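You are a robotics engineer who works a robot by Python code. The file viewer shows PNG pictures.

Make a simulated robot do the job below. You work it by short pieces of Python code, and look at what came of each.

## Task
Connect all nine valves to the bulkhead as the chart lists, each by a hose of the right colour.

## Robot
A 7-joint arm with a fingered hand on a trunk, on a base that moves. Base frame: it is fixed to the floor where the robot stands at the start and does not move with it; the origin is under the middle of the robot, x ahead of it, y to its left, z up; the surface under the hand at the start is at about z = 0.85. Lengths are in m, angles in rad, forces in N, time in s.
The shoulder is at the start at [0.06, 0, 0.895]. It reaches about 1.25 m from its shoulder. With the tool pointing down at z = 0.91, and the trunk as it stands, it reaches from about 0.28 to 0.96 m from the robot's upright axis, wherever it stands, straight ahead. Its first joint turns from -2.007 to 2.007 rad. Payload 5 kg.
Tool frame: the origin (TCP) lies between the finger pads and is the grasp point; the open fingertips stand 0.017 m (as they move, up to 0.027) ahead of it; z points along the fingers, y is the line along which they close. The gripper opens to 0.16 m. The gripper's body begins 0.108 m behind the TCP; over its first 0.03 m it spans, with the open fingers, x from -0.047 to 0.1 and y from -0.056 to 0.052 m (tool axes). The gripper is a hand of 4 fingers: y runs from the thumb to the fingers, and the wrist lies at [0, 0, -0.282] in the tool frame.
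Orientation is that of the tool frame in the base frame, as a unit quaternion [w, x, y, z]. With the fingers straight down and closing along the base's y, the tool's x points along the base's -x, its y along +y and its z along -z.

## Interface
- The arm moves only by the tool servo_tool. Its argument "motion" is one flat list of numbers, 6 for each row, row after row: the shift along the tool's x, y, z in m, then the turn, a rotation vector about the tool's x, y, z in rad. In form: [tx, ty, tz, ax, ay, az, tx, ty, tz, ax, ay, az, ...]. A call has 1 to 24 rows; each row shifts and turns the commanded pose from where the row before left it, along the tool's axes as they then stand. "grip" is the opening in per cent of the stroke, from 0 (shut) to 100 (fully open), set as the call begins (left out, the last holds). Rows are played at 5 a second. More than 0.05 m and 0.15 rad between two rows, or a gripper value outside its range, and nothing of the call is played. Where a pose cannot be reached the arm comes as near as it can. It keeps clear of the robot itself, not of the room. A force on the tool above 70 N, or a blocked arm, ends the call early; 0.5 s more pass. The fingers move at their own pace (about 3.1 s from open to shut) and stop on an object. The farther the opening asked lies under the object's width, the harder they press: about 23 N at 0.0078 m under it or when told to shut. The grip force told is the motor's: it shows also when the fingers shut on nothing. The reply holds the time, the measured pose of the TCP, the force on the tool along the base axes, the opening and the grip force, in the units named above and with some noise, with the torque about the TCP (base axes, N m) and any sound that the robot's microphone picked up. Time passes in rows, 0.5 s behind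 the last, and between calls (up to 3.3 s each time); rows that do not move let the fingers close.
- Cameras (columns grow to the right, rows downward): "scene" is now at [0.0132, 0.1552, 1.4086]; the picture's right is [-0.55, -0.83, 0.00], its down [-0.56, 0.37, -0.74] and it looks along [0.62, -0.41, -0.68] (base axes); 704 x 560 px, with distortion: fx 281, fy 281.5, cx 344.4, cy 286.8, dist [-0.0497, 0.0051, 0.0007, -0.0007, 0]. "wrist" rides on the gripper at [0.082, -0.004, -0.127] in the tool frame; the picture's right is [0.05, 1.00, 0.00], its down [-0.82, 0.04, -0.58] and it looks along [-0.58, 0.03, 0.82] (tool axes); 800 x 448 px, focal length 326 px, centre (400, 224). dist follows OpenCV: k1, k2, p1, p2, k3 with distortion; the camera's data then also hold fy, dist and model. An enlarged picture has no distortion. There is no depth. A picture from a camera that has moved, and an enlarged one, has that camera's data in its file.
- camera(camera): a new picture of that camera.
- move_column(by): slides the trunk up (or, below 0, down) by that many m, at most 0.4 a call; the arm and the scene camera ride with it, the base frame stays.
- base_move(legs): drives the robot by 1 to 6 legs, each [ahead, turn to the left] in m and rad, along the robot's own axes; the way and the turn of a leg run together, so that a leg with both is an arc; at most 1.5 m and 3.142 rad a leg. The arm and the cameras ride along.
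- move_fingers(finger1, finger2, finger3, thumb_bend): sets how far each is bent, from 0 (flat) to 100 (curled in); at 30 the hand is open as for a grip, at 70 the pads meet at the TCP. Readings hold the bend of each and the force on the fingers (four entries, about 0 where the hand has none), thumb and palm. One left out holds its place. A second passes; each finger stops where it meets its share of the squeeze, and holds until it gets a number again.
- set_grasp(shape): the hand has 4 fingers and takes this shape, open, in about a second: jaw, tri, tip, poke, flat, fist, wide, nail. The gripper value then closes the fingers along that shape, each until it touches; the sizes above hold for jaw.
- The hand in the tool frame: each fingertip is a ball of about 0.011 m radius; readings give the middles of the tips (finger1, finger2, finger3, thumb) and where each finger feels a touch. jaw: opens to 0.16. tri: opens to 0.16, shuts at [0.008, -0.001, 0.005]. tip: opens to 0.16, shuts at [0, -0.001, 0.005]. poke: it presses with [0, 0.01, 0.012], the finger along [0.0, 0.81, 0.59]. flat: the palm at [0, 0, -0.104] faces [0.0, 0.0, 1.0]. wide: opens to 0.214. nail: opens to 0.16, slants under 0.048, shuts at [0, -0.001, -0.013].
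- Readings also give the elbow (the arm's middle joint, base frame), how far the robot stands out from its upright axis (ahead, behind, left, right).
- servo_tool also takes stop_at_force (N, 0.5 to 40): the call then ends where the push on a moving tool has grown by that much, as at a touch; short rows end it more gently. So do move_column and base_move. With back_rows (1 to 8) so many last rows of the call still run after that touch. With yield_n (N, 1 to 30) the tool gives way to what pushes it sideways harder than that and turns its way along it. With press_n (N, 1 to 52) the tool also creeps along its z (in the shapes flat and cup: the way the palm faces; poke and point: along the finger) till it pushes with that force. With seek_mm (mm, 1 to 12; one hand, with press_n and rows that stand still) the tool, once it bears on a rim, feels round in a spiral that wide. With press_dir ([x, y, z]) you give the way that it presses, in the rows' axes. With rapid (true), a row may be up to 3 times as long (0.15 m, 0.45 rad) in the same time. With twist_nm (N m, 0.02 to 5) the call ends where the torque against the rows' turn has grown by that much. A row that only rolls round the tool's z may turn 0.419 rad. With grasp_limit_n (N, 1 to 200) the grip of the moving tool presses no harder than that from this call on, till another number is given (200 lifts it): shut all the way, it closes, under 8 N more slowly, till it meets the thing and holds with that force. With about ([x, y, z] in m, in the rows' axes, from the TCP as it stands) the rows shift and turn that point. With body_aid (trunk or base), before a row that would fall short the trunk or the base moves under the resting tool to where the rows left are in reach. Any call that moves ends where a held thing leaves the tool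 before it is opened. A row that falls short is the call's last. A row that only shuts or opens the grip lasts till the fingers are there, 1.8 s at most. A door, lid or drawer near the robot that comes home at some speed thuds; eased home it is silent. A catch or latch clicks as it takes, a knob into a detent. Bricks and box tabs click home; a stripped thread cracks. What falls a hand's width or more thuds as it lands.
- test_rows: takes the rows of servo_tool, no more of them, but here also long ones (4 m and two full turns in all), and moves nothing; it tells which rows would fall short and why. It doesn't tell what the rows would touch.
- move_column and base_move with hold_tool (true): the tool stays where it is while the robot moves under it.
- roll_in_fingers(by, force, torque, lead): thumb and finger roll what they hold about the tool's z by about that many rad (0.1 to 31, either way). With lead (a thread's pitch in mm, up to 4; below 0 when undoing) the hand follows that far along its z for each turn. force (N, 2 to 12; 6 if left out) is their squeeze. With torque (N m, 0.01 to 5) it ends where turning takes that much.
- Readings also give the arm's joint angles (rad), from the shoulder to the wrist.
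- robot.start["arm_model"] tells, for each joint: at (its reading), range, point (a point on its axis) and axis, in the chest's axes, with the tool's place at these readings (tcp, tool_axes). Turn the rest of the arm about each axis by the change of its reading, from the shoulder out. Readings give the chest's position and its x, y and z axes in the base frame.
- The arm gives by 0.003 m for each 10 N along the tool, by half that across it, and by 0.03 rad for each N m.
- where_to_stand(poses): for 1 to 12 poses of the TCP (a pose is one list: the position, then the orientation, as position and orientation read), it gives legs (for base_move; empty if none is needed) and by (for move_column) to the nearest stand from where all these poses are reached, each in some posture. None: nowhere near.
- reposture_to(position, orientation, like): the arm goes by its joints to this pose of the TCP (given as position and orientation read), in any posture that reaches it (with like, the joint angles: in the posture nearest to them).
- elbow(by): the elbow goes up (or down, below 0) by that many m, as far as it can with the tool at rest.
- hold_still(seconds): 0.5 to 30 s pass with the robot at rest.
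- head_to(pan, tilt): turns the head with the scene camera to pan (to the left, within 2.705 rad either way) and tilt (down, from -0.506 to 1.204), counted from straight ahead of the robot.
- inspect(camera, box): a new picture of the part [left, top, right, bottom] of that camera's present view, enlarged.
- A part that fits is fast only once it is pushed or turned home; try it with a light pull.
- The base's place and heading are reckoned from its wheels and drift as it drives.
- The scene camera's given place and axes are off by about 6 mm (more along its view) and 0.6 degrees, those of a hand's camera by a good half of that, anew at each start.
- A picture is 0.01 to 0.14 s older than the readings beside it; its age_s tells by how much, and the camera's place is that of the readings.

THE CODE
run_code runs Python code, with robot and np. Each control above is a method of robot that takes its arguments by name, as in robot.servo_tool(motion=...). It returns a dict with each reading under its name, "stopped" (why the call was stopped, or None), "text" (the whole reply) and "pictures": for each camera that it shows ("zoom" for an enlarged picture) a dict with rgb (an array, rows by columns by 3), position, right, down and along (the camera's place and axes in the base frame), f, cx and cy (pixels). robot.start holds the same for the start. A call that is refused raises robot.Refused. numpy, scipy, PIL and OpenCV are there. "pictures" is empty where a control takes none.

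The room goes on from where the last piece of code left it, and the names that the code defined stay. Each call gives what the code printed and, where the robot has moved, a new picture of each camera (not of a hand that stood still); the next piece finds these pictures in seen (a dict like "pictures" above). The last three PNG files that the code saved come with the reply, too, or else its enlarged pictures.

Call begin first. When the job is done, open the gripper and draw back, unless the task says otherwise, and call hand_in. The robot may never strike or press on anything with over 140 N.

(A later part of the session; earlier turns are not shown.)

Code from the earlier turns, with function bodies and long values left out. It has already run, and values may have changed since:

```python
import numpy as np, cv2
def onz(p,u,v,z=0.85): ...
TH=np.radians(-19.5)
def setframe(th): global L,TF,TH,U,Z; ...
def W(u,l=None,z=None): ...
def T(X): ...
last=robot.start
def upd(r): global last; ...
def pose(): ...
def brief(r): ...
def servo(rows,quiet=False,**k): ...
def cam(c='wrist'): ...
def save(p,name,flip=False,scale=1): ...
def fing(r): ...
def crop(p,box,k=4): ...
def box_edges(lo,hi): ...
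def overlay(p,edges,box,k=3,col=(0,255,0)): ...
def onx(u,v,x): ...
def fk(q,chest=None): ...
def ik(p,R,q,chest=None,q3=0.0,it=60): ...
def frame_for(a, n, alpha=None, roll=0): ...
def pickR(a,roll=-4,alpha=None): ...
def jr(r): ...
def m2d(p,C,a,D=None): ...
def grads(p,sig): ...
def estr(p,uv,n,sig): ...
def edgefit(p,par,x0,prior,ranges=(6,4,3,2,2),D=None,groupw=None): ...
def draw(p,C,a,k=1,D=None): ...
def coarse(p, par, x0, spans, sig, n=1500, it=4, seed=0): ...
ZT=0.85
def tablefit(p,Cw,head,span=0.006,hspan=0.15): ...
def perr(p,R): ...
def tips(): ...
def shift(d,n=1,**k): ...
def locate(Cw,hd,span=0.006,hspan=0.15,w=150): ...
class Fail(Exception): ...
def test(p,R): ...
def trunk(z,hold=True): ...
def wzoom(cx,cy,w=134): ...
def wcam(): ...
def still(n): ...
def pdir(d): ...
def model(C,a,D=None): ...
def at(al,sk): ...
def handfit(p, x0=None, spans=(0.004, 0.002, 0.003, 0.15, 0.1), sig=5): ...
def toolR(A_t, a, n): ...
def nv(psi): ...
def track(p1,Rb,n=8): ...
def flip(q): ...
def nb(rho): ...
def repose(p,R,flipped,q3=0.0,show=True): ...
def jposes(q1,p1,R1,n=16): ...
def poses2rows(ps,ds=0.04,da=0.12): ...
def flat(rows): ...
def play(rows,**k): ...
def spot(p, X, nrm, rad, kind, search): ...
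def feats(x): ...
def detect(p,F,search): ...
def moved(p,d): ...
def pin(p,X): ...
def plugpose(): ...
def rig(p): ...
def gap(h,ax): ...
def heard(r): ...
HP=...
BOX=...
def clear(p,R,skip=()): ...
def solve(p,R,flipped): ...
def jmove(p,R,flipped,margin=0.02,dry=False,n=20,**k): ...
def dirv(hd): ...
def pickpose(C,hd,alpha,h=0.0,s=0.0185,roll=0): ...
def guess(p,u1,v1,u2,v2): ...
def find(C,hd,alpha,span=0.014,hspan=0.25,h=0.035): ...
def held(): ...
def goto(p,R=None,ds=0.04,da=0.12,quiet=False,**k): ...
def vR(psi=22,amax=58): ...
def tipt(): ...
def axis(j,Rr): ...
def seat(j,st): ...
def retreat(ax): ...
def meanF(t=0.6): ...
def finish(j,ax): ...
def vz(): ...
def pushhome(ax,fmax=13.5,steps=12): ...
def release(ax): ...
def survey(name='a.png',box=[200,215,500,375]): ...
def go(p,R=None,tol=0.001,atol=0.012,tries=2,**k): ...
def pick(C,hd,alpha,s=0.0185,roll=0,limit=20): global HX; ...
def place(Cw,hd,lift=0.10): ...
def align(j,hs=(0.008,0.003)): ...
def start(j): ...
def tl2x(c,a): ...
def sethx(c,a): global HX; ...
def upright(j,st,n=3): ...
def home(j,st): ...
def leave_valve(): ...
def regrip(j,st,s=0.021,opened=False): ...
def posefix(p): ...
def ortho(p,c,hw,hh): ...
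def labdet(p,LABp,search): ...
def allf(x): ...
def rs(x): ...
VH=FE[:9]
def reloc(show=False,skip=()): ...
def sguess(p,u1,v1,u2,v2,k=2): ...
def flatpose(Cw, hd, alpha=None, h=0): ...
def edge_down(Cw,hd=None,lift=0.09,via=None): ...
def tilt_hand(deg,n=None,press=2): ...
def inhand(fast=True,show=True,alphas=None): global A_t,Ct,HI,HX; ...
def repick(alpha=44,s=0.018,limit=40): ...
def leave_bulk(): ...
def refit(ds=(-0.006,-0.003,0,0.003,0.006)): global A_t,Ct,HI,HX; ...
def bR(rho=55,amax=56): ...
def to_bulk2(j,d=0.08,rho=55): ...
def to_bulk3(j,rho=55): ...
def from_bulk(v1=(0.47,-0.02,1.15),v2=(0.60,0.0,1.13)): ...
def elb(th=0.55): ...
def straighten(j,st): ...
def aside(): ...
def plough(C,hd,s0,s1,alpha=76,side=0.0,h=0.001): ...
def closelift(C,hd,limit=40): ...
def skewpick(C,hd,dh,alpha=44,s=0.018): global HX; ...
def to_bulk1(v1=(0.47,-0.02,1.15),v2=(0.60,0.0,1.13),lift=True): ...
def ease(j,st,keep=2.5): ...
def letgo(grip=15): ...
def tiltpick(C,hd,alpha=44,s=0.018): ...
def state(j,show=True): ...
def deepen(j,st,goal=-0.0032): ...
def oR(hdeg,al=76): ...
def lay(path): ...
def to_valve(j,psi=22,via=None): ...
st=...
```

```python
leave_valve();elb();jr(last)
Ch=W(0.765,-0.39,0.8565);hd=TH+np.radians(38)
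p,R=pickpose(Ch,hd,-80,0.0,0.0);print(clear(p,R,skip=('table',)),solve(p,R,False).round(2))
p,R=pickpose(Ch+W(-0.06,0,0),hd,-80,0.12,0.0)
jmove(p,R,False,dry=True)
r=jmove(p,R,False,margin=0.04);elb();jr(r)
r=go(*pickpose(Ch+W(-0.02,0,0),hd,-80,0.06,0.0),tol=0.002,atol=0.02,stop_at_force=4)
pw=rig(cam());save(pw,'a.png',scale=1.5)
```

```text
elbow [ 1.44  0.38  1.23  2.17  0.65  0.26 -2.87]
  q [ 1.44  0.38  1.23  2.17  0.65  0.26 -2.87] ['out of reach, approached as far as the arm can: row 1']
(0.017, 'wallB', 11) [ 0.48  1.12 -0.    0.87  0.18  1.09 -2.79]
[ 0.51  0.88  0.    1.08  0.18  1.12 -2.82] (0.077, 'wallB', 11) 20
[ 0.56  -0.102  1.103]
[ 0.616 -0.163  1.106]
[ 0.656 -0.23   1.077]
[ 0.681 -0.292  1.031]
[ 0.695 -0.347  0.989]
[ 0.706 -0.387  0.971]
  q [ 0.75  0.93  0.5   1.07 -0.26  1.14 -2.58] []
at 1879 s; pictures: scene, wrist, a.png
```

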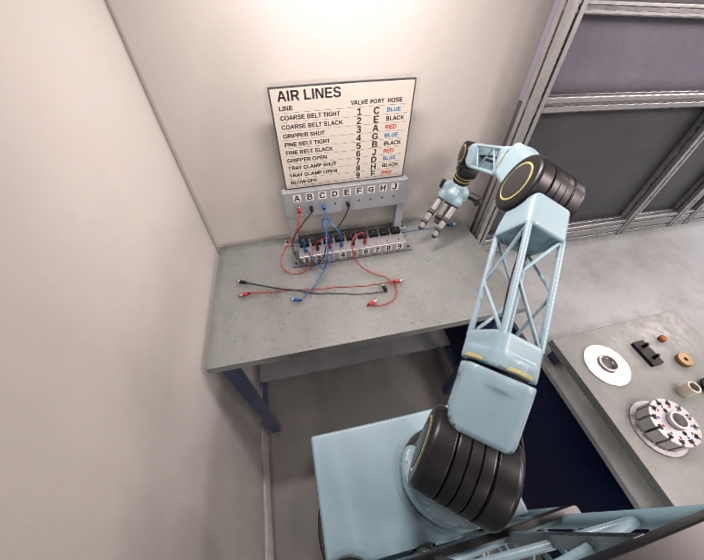

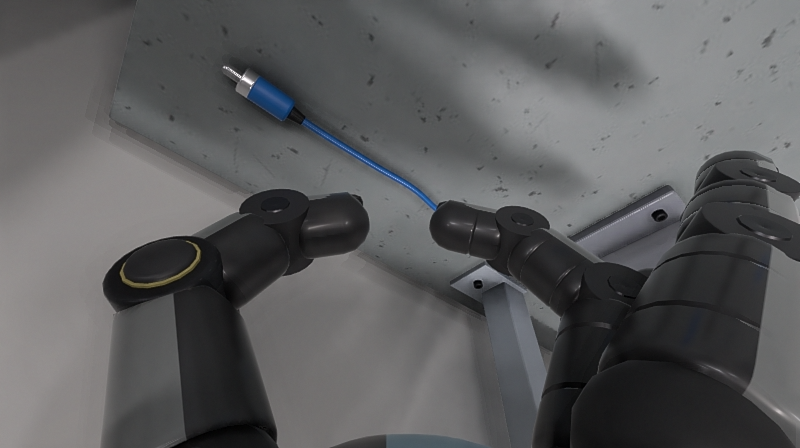

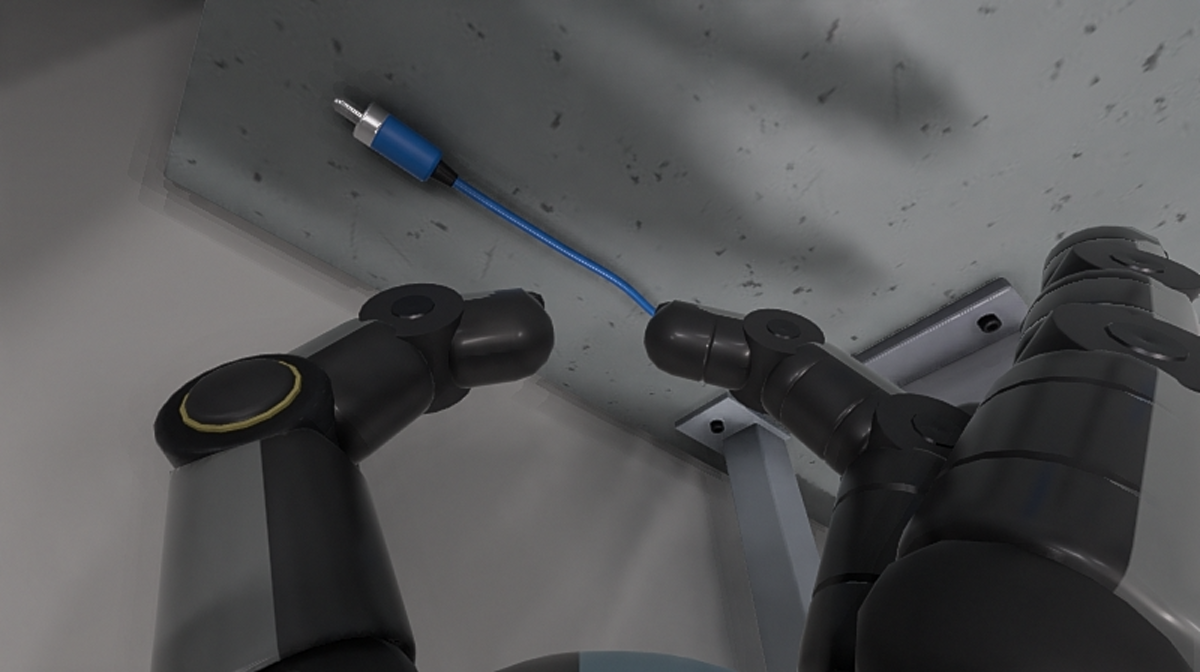

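```python
for uv in ((305,122),(350,152),(400,180),(435,206)):print('hose',T(onz(pw,*uv,0.852)))
print('plug',T(onz(pw,243,80,0.8565)))
for uv in ((110,119),(245,195),(365,255),(470,308)):print('table back edge',T(onz(pw,*uv,0.85)))
for uv in ((96,127),(225,196),(440,305)):print('ao',T(onz(pw,*uv,0.85)))
Ch=onz(pw,375,166,0.852);Ch[2]=0.8565;print(T(Ch))
for hdd in (30,38,45):
  for al in (-72,-76,-80):
    p,R=pickpose(Ch,TH+np.radians(hdd),al,0.0,0.0);P=T(HP[:,:3]@R.T+p);print(hdd,al,clear(p,R,skip=('table',)),(P[[3,4,11,12,14],0]+HP[[3,4,11,12,14],3]).round(3),P[[0,1,6,7],2].round(3))
```

```text
hose [ 0.7706 -0.4378  0.852 ]
hose [ 0.77   -0.4073  0.852 ]
hose [ 0.7659 -0.3706  0.852 ]
hose [ 0.7669 -0.3374  0.852 ]
plug [ 0.7681 -0.4733  0.8565]
table back edge [ 0.8443 -0.5232  0.85  ]
table back edge [ 0.848  -0.4418  0.85  ]
table back edge [ 0.8449 -0.3407  0.85  ]
table back edge [ 0.8415 -0.2123  0.85  ]
ao [ 0.8556 -0.5286  0.85  ]
ao [ 0.8582 -0.452   0.85  ]
ao [ 0.8577 -0.2387  0.85  ]
[ 0.768  -0.3896  0.8565]
30 -72 (0.021, 'plate', 7) [0.807 0.806 0.805 0.793 0.76 ] [0.863 0.863 0.856 0.875]
30 -76 (0.0198, 'plate', 7) [0.807 0.808 0.815 0.8   0.776] [0.863 0.863 0.858 0.873]
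30 -80 (0.0104, 'wallB', 11) [0.807 0.811 0.825 0.808 0.792] [0.863 0.863 0.86  0.871]
38 -72 (0.0206, 'wallB', 4) [0.812 0.814 0.803 0.796 0.766] [0.863 0.863 0.856 0.875]
38 -76 (0.0183, 'wallB', 4) [0.813 0.817 0.812 0.803 0.781] [0.863 0.863 0.858 0.873]
38 -80 (0.014, 'wallB', 11) [0.813 0.819 0.821 0.809 0.795] [0.863 0.863 0.86  0.871]
45 -72 (0.0135, 'wallB', 4) [0.817 0.822 0.802 0.799 0.773] [0.863 0.863 0.856 0.875]
45 -76 (0.0115, 'wallB', 4) [0.817 0.824 0.809 0.805 0.786] [0.863 0.863 0.858 0.873]
45 -80 (0.0095, 'wallB', 4) [0.817 0.826 0.817 0.811 0.799] [0.863 0.863 0.86  0.871]
at 1879 s; pictures: none, as the robot has not moved
```

```python
def hosepinch(Ch,hd,al):
    go(*pickpose(Ch,hd,al,0.03,0.0),tol=0.002,stop_at_force=4)
    goto(*pickpose(Ch,hd,al,0.007,0.0),quiet=True,ds=0.006,stop_at_force=4)
    r=shift(-0.015*Z,10,stop_at_force=3,quiet=True);print(tips()[:,2],r['finger forces'],r['stopped'] is not None)
    i0=wzoom(397,205,260)['rgb']
    if min(tips()[[1,3],2])>ZT+0.0165:save(i0,'a.png');raise Fail('tips high')
    r=servo(still(6),grip=0,grasp_limit_n=5,press_n=3,press_dir=pdir(-Z),quiet=True);fing(r)
    r=shift(0.012*Z,4,quiet=True);r=upd(robot.move_fingers(finger1=0,finger3=0))
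    r=shift(0.018*Z,4,quiet=True);fing(r)
    save(np.vstack([i0,wzoom(397,205,260)['rgb']]),'a.png')
hosepinch(Ch,TH+np.radians(45),-78)
```

```text
[0.8579 0.8611 0.8713 0.8641] [1.7, 0.0, 0.0, 0.0, 0.2, 0.0] True
[4.0, 75.0, 19.0, 85.0] [[0.0303, 0.1213, -0.0112], [-0.0002, 0.0061, -0.0111], [-0.0296, 0.1044, 0.0003], [-0.0003, -0.0132, -0.0133]] 0.0002 [3.9, 0.0, 1.7, 0.0, 0.1, 0.0] 5.3
[5.0, 75.0, 4.0, 85.0] [[0.0301, 0.1203, -0.0105], [-0.0002, 0.0061, -0.0111], [-0.0296, 0.1212, -0.0112], [-0.0003, -0.0132, -0.0133]] 0.1213 [0.0, 0.1, 0.0, 0.0, 0.0, 0.1] 0.1
at 1893 s; pictures: scene, wrist, a.png
```

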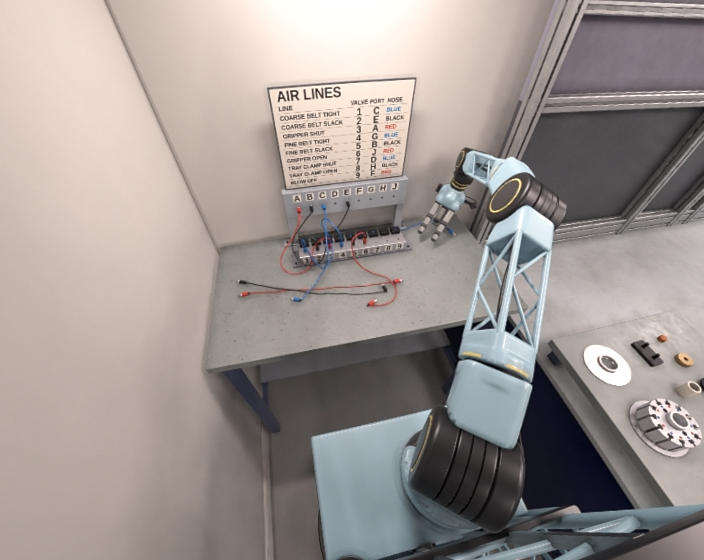

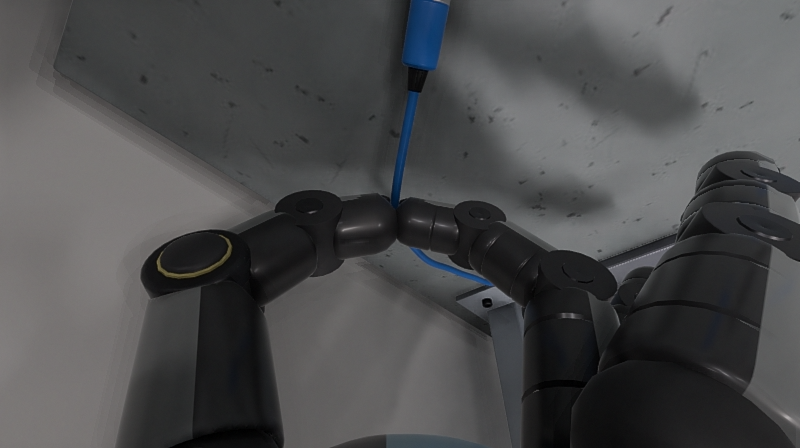

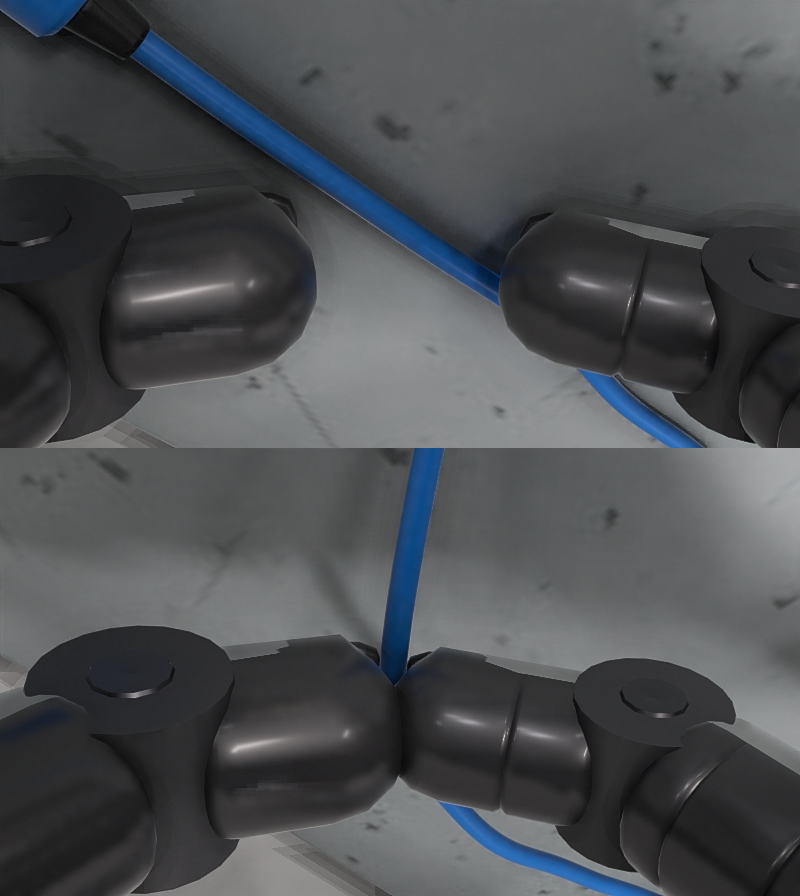

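```python
p0,R=pose()
r=go(W(0.70,-0.41,0.885),R,tol=0.004,atol=0.03,ds=0.012,stop_at_force=3)
r=go(W(0.62,-0.385,0.885),pickpose(Ch,TH+np.radians(52),-78)[1],tol=0.004,atol=0.03,ds=0.012,stop_at_force=3);brief(r);jr(r)
i0=rig(cam())['rgb']
r=shift(-0.03*Z,10,stop_at_force=2,quiet=True)
r=servo(still(3),grip=16,quiet=True)
r=shift(0.09*Z,5,quiet=True);upd(robot.hold_still(seconds=2))
pw=rig(cam());save(np.vstack([i0,pw['rgb']]),'a.png')
```

```text
t 1904.5 T [ 0.6179 -0.3869  0.885 ] F [-0.5 -1.3  0.6] M [ 0.04 -0.01  0.01] w 0.1251 gf 0.0 stop None
  q [ 0.92  0.9   0.57  1.39 -0.3   0.93 -2.85] []
at 1913 s; pictures: scene, wrist, a.png
```

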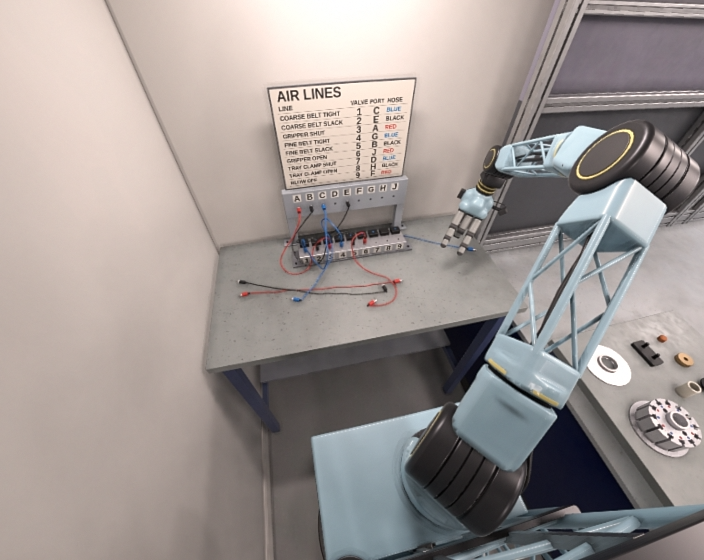

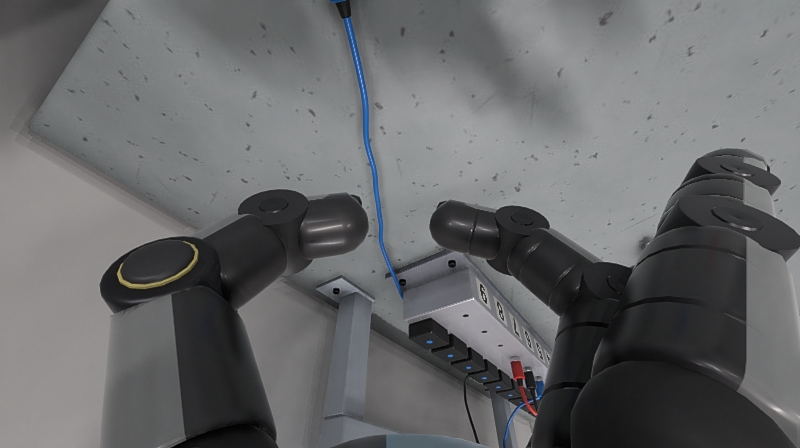

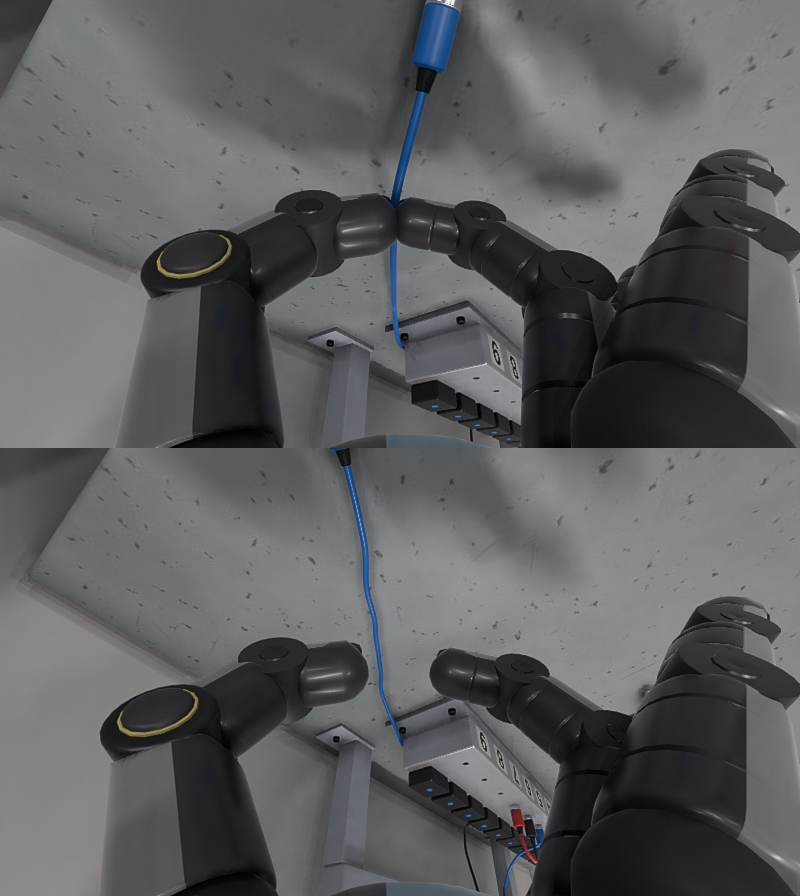

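```python
a=onz(pw,345,12,0.8565);b=onz(pw,357,60,0.854);hd=np.arctan2(*(a-b)[1::-1]);C=a+0.031*dirv(hd);print(T(C),np.degrees(hd-TH))
r=shift(0.04*Z,3,quiet=True)
p,R=pickpose(C,hd,-78,0.13,0.015)
r=jmove(p,R,False,margin=0.04);elb();jr(r)
C,hd=find(C,hd,-78,0.012,0.25)
C,hd=pick(C,hd,-78,s=0.015,roll=0,limit=40)
```

```text
[ 0.5969 -0.4765  0.8565] -116.57112235363797
  q [ 0.38  0.81 -0.27  1.22 -0.02  1.11 -0.09] []
found [ 0.5967 -0.4744  0.8577] -115.5 0.82
touch: tips z [0.86   0.8623 0.8696 0.8651] [0.2, 0.1, 0.0, 0.0, 0.0, 0.0]
[7.0, 74.0, 13.0, 58.0] [[0.0303, 0.1172, -0.008], [0.0006, 0.0107, -0.0119], [-0.0305, 0.111, -0.0028], [-0.0004, -0.0176, -0.0139]] 0.0043 [4.8, 3.7, 0.0, 0.1, 3.7, 0.1] 4.8
[13.0, 74.0, 5.0, 59.0] [[0.0302, 0.1101, -0.0026], [0.0004, 0.0112, -0.0106], [-0.0302, 0.1188, -0.0095], [0.001, -0.0171, -0.0147]] 0.1163 [0.0, 8.9, 0.0, 0.0, 8.9, 0.1] 8.7
at 1936 s; pictures: scene, wrist, a.png
```

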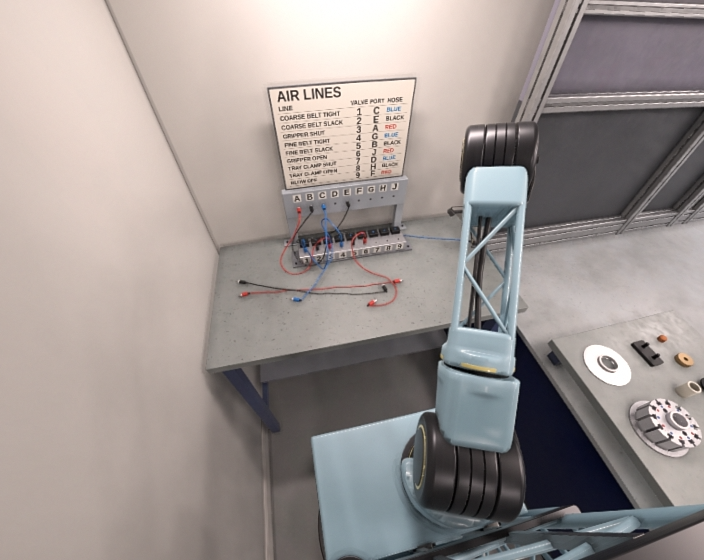

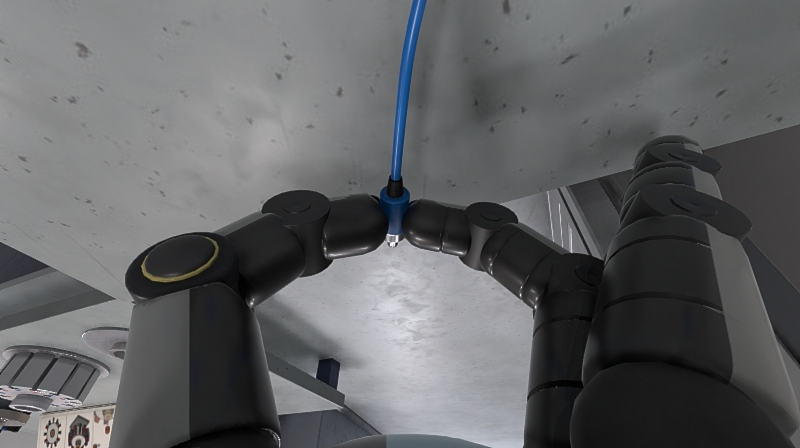

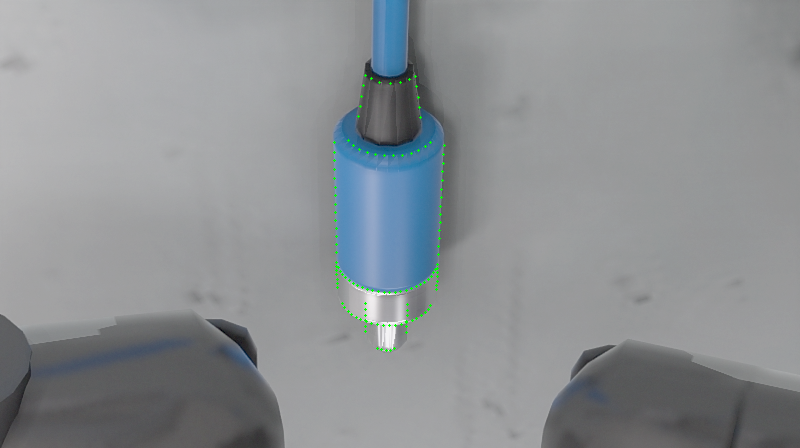

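```python
upd(robot.move_fingers(finger1=0,finger3=0))
path=[(W(0.64,-0.495,1.02),oR(-110,-78)),(W(0.64,-0.495,1.20),oR(-110,-85)),(W(0.62,-0.485,1.36),oR(-110,-90)),(W(0.52,-0.36,1.42),oR(-110,-90)),(W(0.40,0.0,1.42),oR(-100,-90))]
for p,R in path:print(solve(p,R,False).round(2),clear(p,R))
for p,R in path[:2]:
    r=go(p,R,tol=0.008,atol=0.06,stop_at_force=3,ds=0.02);elb();brief(r)
```

```text
[ 0.54  0.86  0.    1.01 -0.22  1.24 -0.12] (0.0554, 'wallB', 6)
[ 0.58  0.89 -0.    0.54 -0.09  1.68 -0.24] (0.0559, 'wallB', 6)
Traceback (most recent call last):
  File "code174", line 4, in <module>
    for p,R in path:print(solve(p,R,False).round(2),clear(p,R))
                          ~~~~~^^^^^^^^^^^
  File "code47", line 18, in solve
    if e>0.002:raise Fail('ik %f'%e)
               ^^^^^^^^^^^^^^^^^^^^^
Fail: ik 0.056439
at 1937 s; pictures: scene, wrist
```

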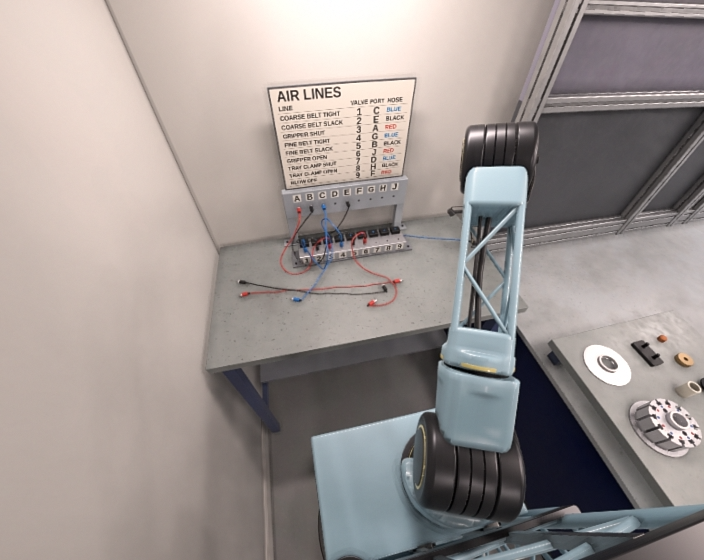

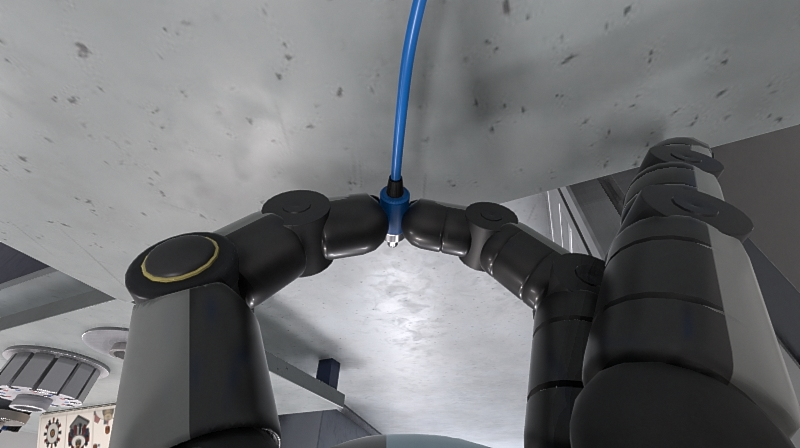

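```python
path=[(W(0.64,-0.495,1.02),oR(-110,-70)),(W(0.63,-0.495,1.20),oR(-110,-55)),(W(0.56,-0.48,1.33),oR(-112,-50)),(W(0.47,-0.38,1.42),oR(-110,-55)),(W(0.39,0.03,1.42),oR(-100,-65))]
for p,R in path:print(solve(p,R,False).round(2),clear(p,R))
for p,R in path[:2]:
    r=go(p,R,tol=0.008,atol=0.06,stop_at_force=3,ds=0.02);elb();brief(r)
```

```text
[ 0.49  0.85 -0.    1.05 -0.37  1.21 -0.02] (0.0551, 'wallB', 6)
[ 0.42  0.76  0.    0.9  -0.61  1.45 -0.01] (0.0652, 'wallB', 6)
[ 0.42  0.59  0.    0.95 -0.7   1.57 -0.04] (0.1359, 'wallB', 6)
[ 0.36  0.31 -0.    1.16 -0.61  1.65 -0.07] (0.2252, 'wallB', 6)
[-0.29  0.02  0.    1.47 -0.4   1.84  0.4 ] (0.2767, 'chart', 6)
t 1940.2 T [ 0.6201 -0.4773  0.9479] F [0.4 2.3 0. ] M [-0.06  0.01  0.26] w 0.1173 gf 10.0 stop stopped in row 4: the force on the tool changed by as much as was asked; the commanded pose now lies on the row's line, as far along as the tool got
  q [ 0.36  0.88 -0.28  1.18 -0.07  1.06 -0.11] []
Traceback (most recent call last):
  File "code175", line 5, in <module>
    r=go(p,R,tol=0.008,atol=0.06,stop_at_force=3,ds=0.02);elb();brief(r)
  File "code72", line 11, in go
    brief(r);jr(r);raise Fail('go: err %s %s'%(np.round(e,4),r['stopped']))
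                   ^^^^^^^^^^^^^^^^^^^^^^^^^^^^^^^^^^^^^^^^^^^^^^^^^^^^^^^^
Fail: go: err [0.0768 0.0875] stopped in row 4: the force on the tool changed by as much as was asked; the commanded pose now lies on the row's line, as far along as the tool got
at 1940 s; pictures: scene, wrist
```

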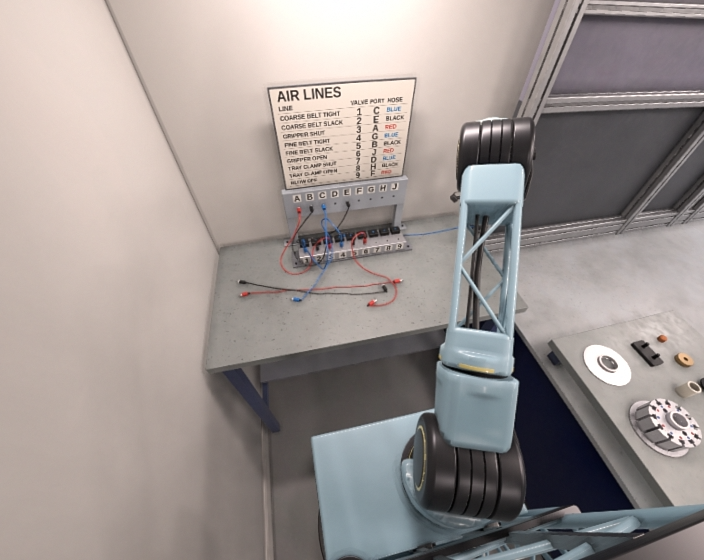

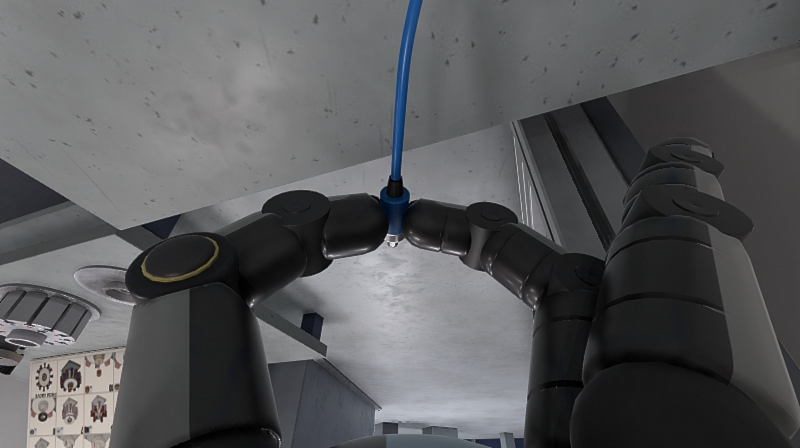

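```python
fing(last);print(last.get('touch'));print(T(tips()).round(3))
r=shift(W(-0.025,0.025,0),4,quiet=True,stop_at_force=4);brief(r);print(T(meanF()));fing(last)
upd(robot.head_to(pan=-0.75,tilt=0.7))
p=cam('scene');save(p,'a.png',scale=1.6)
```

```text
[12.0, 74.0, 3.0, 59.0] [[0.03, 0.1103, -0.0036], [0.0004, 0.0112, -0.0106], [-0.0304, 0.1214, -0.0117], [0.001, -0.0171, -0.0147]] 0.1173 [0.0, 9.0, 2.3, 0.0, 9.0, 0.0] 10.0
[None, [-0.0011, 0.0031, -0.0014], [-0.0369, 0.1347, -0.0113], [-0.0006, -0.0085, -0.0025]]
[[ 0.859 -0.207  0.943]
 [ 0.759 -0.23   0.958]
 [ 0.868 -0.263  0.967]
 [ 0.73  -0.227  0.962]]
t 1942.2 T [ 0.5961 -0.4528  0.9494] F [-1.  -0.5  0.6] M [ 0.    0.   -0.03] w 0.1173 gf 9.2 stop None
[ 0.1902 -0.3988 -0.07  ]
[12.0, 74.0, 2.0, 59.0] [[0.03, 0.1103, -0.0036], [0.0004, 0.0112, -0.0106], [-0.0302, 0.122, -0.0131], [0.001, -0.0171, -0.0147]] 0.1173 [0.0, 8.9, 0.1, 0.1, 9.0, 0.0] 8.8
at 1945 s; pictures: scene, wrist, a.png
```

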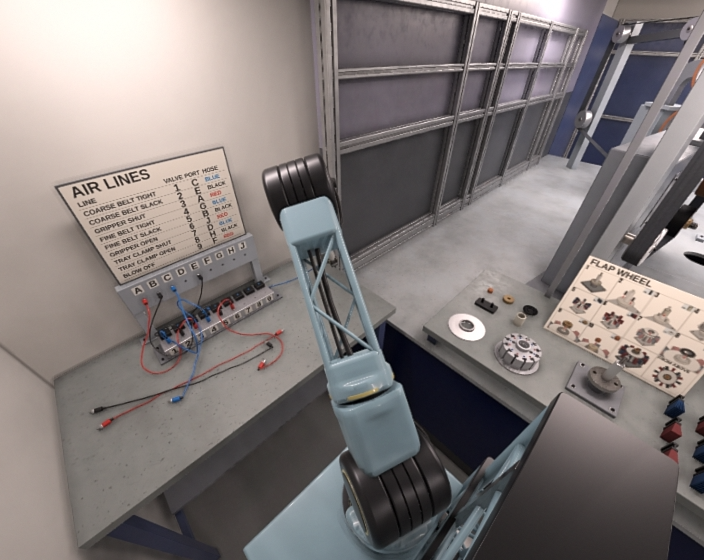

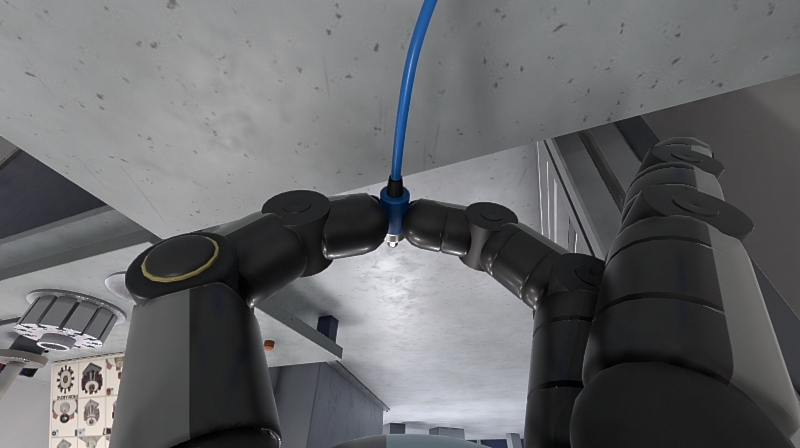

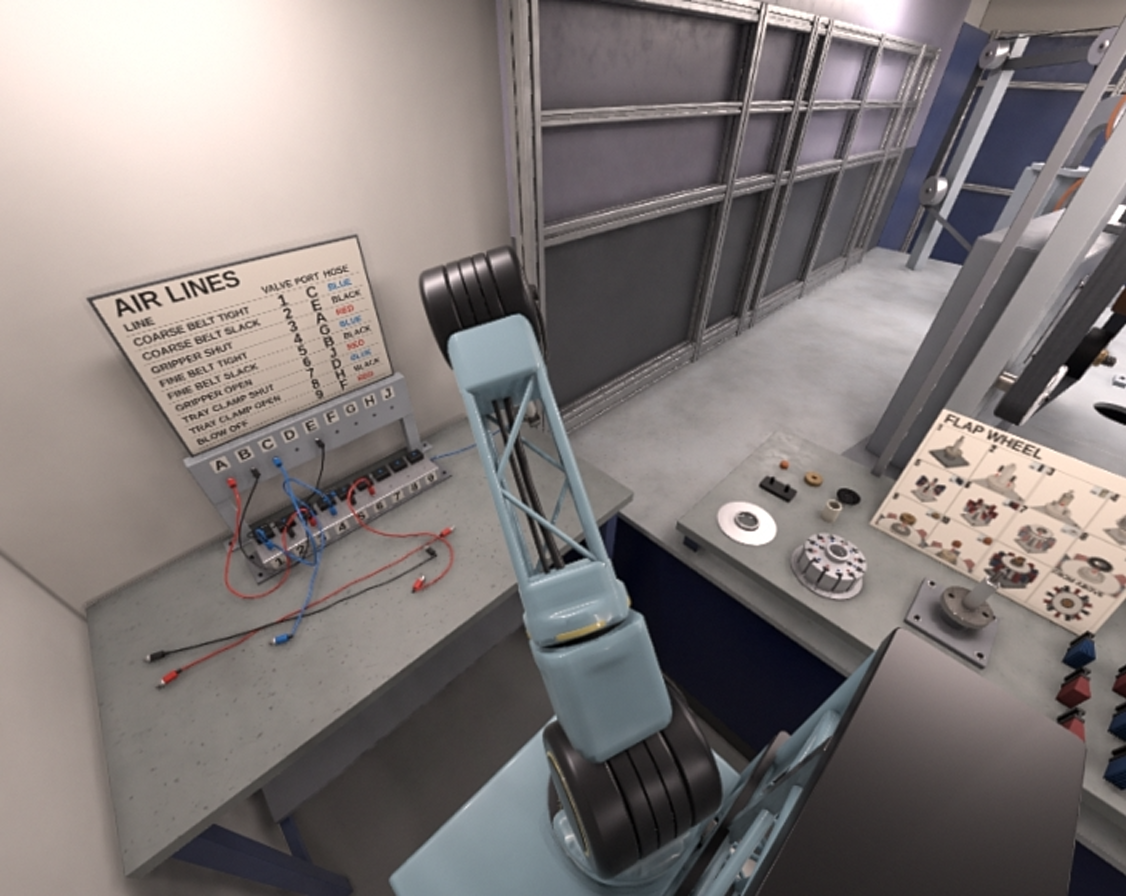

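```python
upd(robot.head_to(pan=-0.2,tilt=0.85))
BOX['right']=(np.array([0.66,-1.5,0.0]),np.array([1.0,-0.55,3.0]))
path=[(W(0.59,-0.445,1.05),oR(-100,-68)),(W(0.58,-0.445,1.22),oR(-100,-55)),(W(0.52,-0.445,1.35),oR(-105,-50)),(W(0.46,-0.37,1.42),oR(-105,-55)),(W(0.39,0.03,1.42),oR(-100,-65))]
for p,R in path:print(solve(p,R,False).round(2),clear(p,R))
for p,R in path[:2]:
    r=go(p,R,tol=0.008,atol=0.06,stop_at_force=3,ds=0.02);elb();brief(r)
```

```text
[ 0.46  0.64 -0.    1.38 -0.43  1.05 -0.09] (0.0504, 'right', 7)
[ 0.39  0.52 -0.    1.27 -0.63  1.26 -0.05] (0.0566, 'right', 7)
[ 0.4   0.41 -0.    1.2  -0.7   1.46 -0.08] (0.0529, 'right', 7)
[ 0.35  0.24  0.    1.25 -0.61  1.58 -0.12] (0.1453, 'right', 7)
[-0.29  0.02  0.    1.47 -0.4   1.84  0.4 ] (0.2767, 'chart', 6)
t 1950.3 T [ 0.5909 -0.4456  1.0491] F [0.1 0.5 0.4] M [-0.03  0.01  0.  ] w 0.1173 gf 9.1 stop None
t 1957.7 T [ 0.5795 -0.4452  1.2196] F [ 0.4  0.1 -0.5] M [-0.    0.01 -0.05] w 0.1173 gf 8.8 stop None
at 1958 s; pictures: scene, wrist
```

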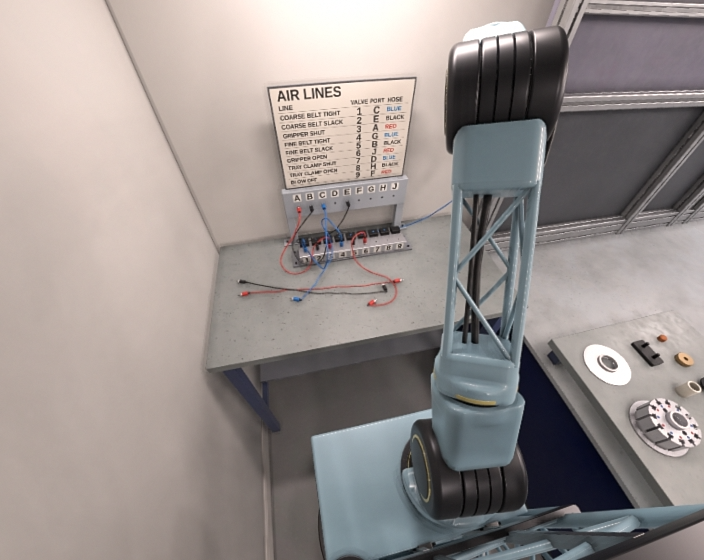

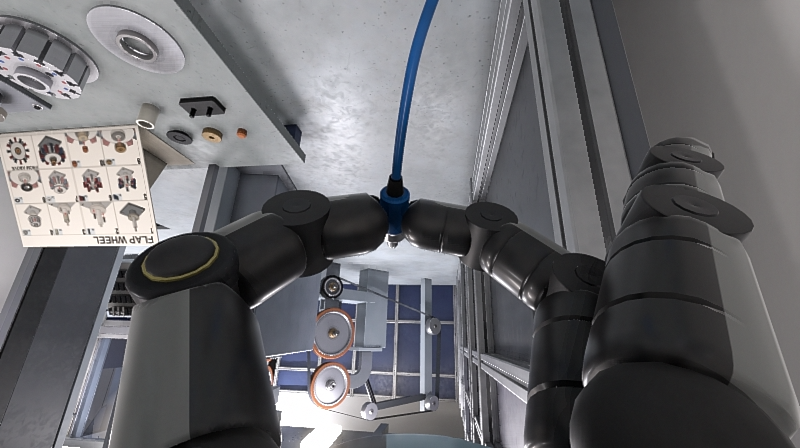

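```python
for p,R in path[2:4]:
    r=go(p,R,tol=0.008,atol=0.06,stop_at_force=3,ds=0.02);elb();brief(r)
upd(robot.hold_still(seconds=2))
```

```text
t 1964.7 T [ 0.522  -0.4451  1.3532] F [-0.4  0.5  0.3] M [-0.02  0.02  0.01] w 0.1173 gf 8.9 stop None
t 1970.4 T [ 0.4593 -0.3701  1.416 ] F [-0.5  0.5 -0.4] M [ 0.01  0.04 -0.02] w 0.1173 gf 8.7 stop None
at 1973 s; pictures: scene, wrist
```

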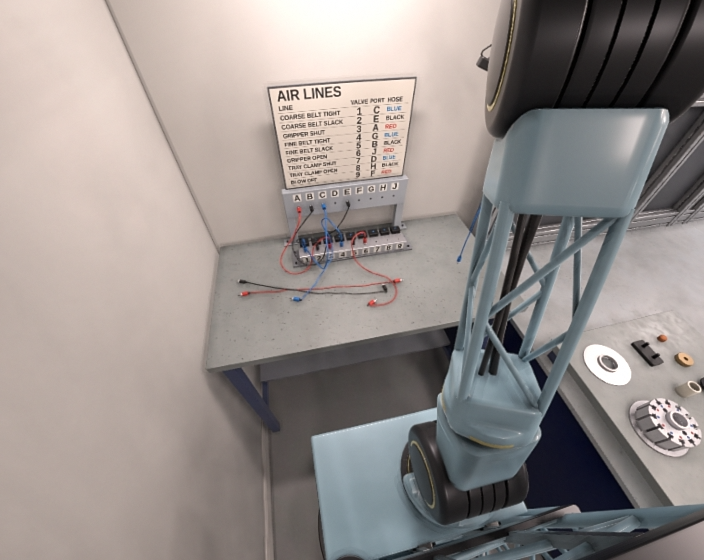

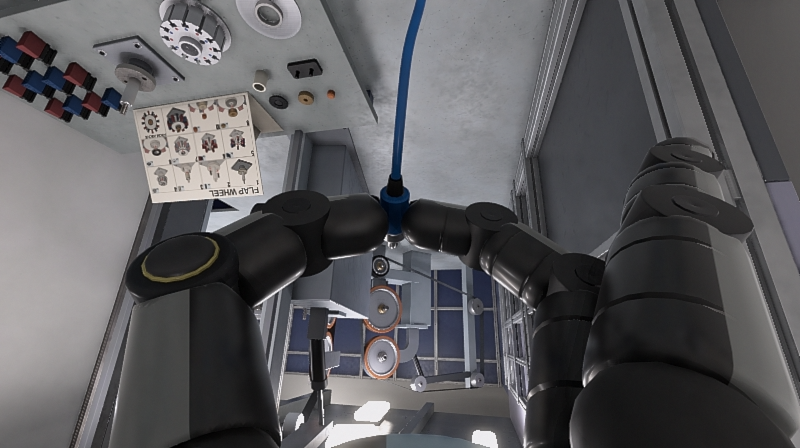

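```python
lay([(W(0.365,-0.30,1.425),oR(-92,-58)),(W(0.36,0.04,1.425),oR(-92,-62))])
upd(robot.hold_still(seconds=2))
lay([(W(0.36,0.03,1.35),oR(-92,-65)),(W(0.36,-0.12,1.26),oR(-92,-65)),(W(0.358,-0.27,1.12),oR(-92,-68)),(W(0.356,-0.37,0.99),oR(-94,-72))])
C2=W(0.352,-0.42,0.8565);hd2=TH-np.radians(95)
r=go(*pickpose(C2,hd2,-78,0.035,0.015),tol=0.003,atol=0.03,ds=0.02,stop_at_force=4)
r=go(*pickpose(C2,hd2,-78,0.018,0.015),tol=0.002,atol=0.03,ds=0.01,stop_at_force=4)
r=shift(-0.025*Z,10,stop_at_force=2,quiet=True);print(r['stopped'] is not None,tips()[:,2]);fing(r)
```

```text
q [-0.34 -0.05  0.04  1.56 -0.46  1.82  0.33] []
  q [ 0.18  0.3  -0.44  2.11 -0.26  0.61 -0.33] []
True [0.8605 0.8716 0.8808 0.8754]
[10.0, 74.0, 2.0, 59.0] [[0.0309, 0.1121, -0.0052], [0.0004, 0.0112, -0.0106], [-0.0302, 0.122, -0.0131], [0.001, -0.0171, -0.0147]] 0.1194 [0.4, 9.0, 0.1, 0.0, 8.8, 0.0] 9.2
at 2035 s; pictures: scene, wrist
```

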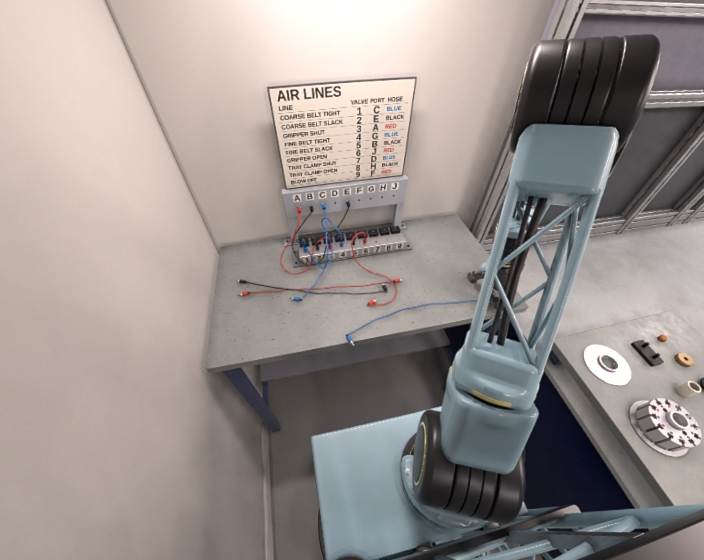

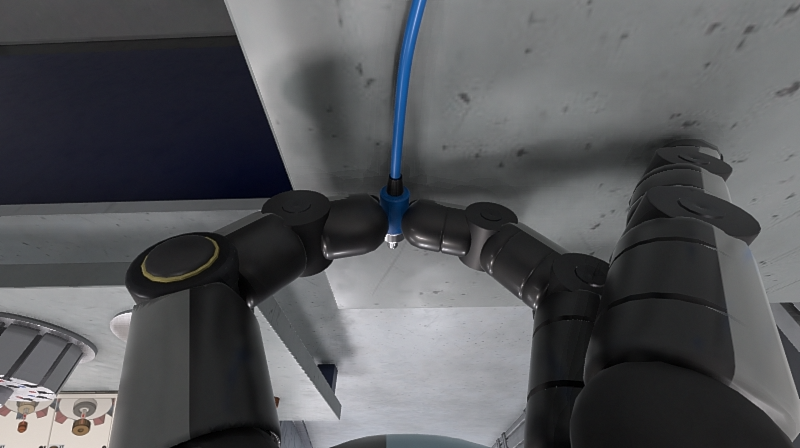

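```python
lay([(W(0.40,-0.38,0.99),oR(-94,-72)),(W(0.43,-0.27,1.14),oR(-92,-68)),(W(0.43,-0.10,1.30),oR(-92,-65)),(W(0.42,0.0,1.425),oR(-92,-62)),(W(0.415,0.05,1.425),oR(-92,-62))])
upd(robot.hold_still(seconds=3))
lay([(W(0.415,0.05,1.36),oR(-92,-65)),(W(0.41,-0.11,1.26),oR(-94,-65)),(W(0.39,-0.27,1.12),oR(-96,-68)),(W(0.37,-0.375,0.99),oR(-98,-72))])
C2=W(0.352,-0.43,0.8565);hd2=TH-np.radians(98)
r=go(*pickpose(C2,hd2,-84,0.035,0.015),tol=0.003,atol=0.03,ds=0.02,stop_at_force=4)
upd(robot.move_fingers(finger1=5));upd(robot.move_fingers(finger1=0,finger3=0));fing(last)
r=go(*pickpose(C2,hd2,-84,0.018,0.015),tol=0.002,atol=0.03,ds=0.01,stop_at_force=4)
r=shift(-0.025*Z,10,stop_at_force=2,quiet=True);print(r['stopped'] is not None,tips()[:,2]);fing(r)
```

```text
q [-0.41  0.06 -0.06  1.43 -0.47  1.82  0.31] []
  q [ 0.17  0.34 -0.45  2.07 -0.23  0.64 -0.28] []
[4.0, 74.0, 2.0, 59.0] [[0.0301, 0.1215, -0.0112], [0.0004, 0.0112, -0.0106], [-0.0302, 0.122, -0.0131], [0.001, -0.0171, -0.0147]] 0.1266 [0.0, 8.8, 0.0, 0.0, 8.8, 0.0] 9.4
True [0.8601 0.8626 0.8681 0.8666]
[4.0, 74.0, 2.0, 59.0] [[0.0301, 0.1215, -0.0112], [0.0004, 0.0112, -0.0106], [-0.0302, 0.122, -0.0131], [0.001, -0.0171, -0.0147]] 0.1266 [0.0, 9.6, 0.0, 0.0, 9.9, 0.0] 9.7
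at 2110 s; pictures: scene, wrist
```

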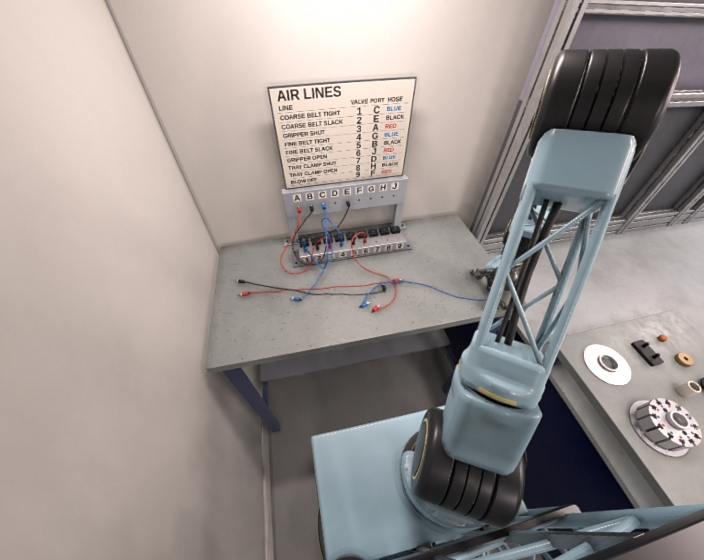

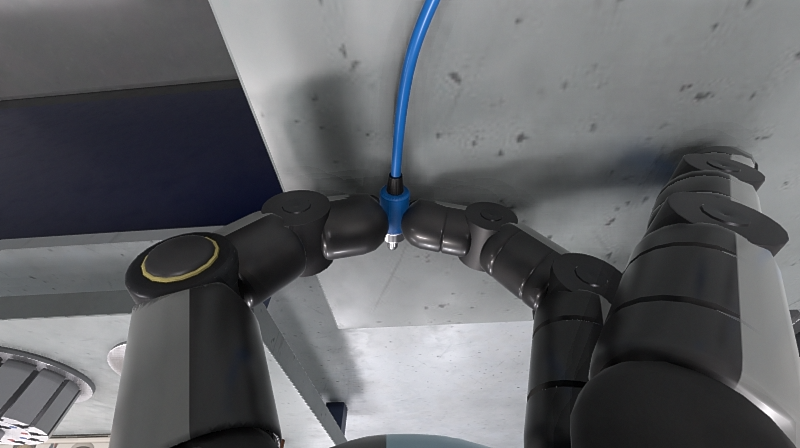

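```python
shift(0.006*Z,2,quiet=True)
C2=W(0.358,-0.435,0.8565);hd2=TH-np.radians(114)
r=go(*pickpose(C2,hd2,-84,0.008,0.015),tol=0.002,atol=0.03,ds=0.01,stop_at_force=4)
r=shift(-0.02*Z,10,stop_at_force=2,quiet=True)
r=servo(still(4),grip=16,quiet=True);upd(robot.hold_still(seconds=1.5))
C,hd,inf=locate(C2,hd2,0.012,0.35,190);print(T(C),np.degrees(hd-TH),inf['inl'])
```

```text
[ 0.3562 -0.4335  0.8568] -114.12348439975833 0.7307692307692307
at 2119 s; pictures: scene, wrist, 2007_zoom.png
```

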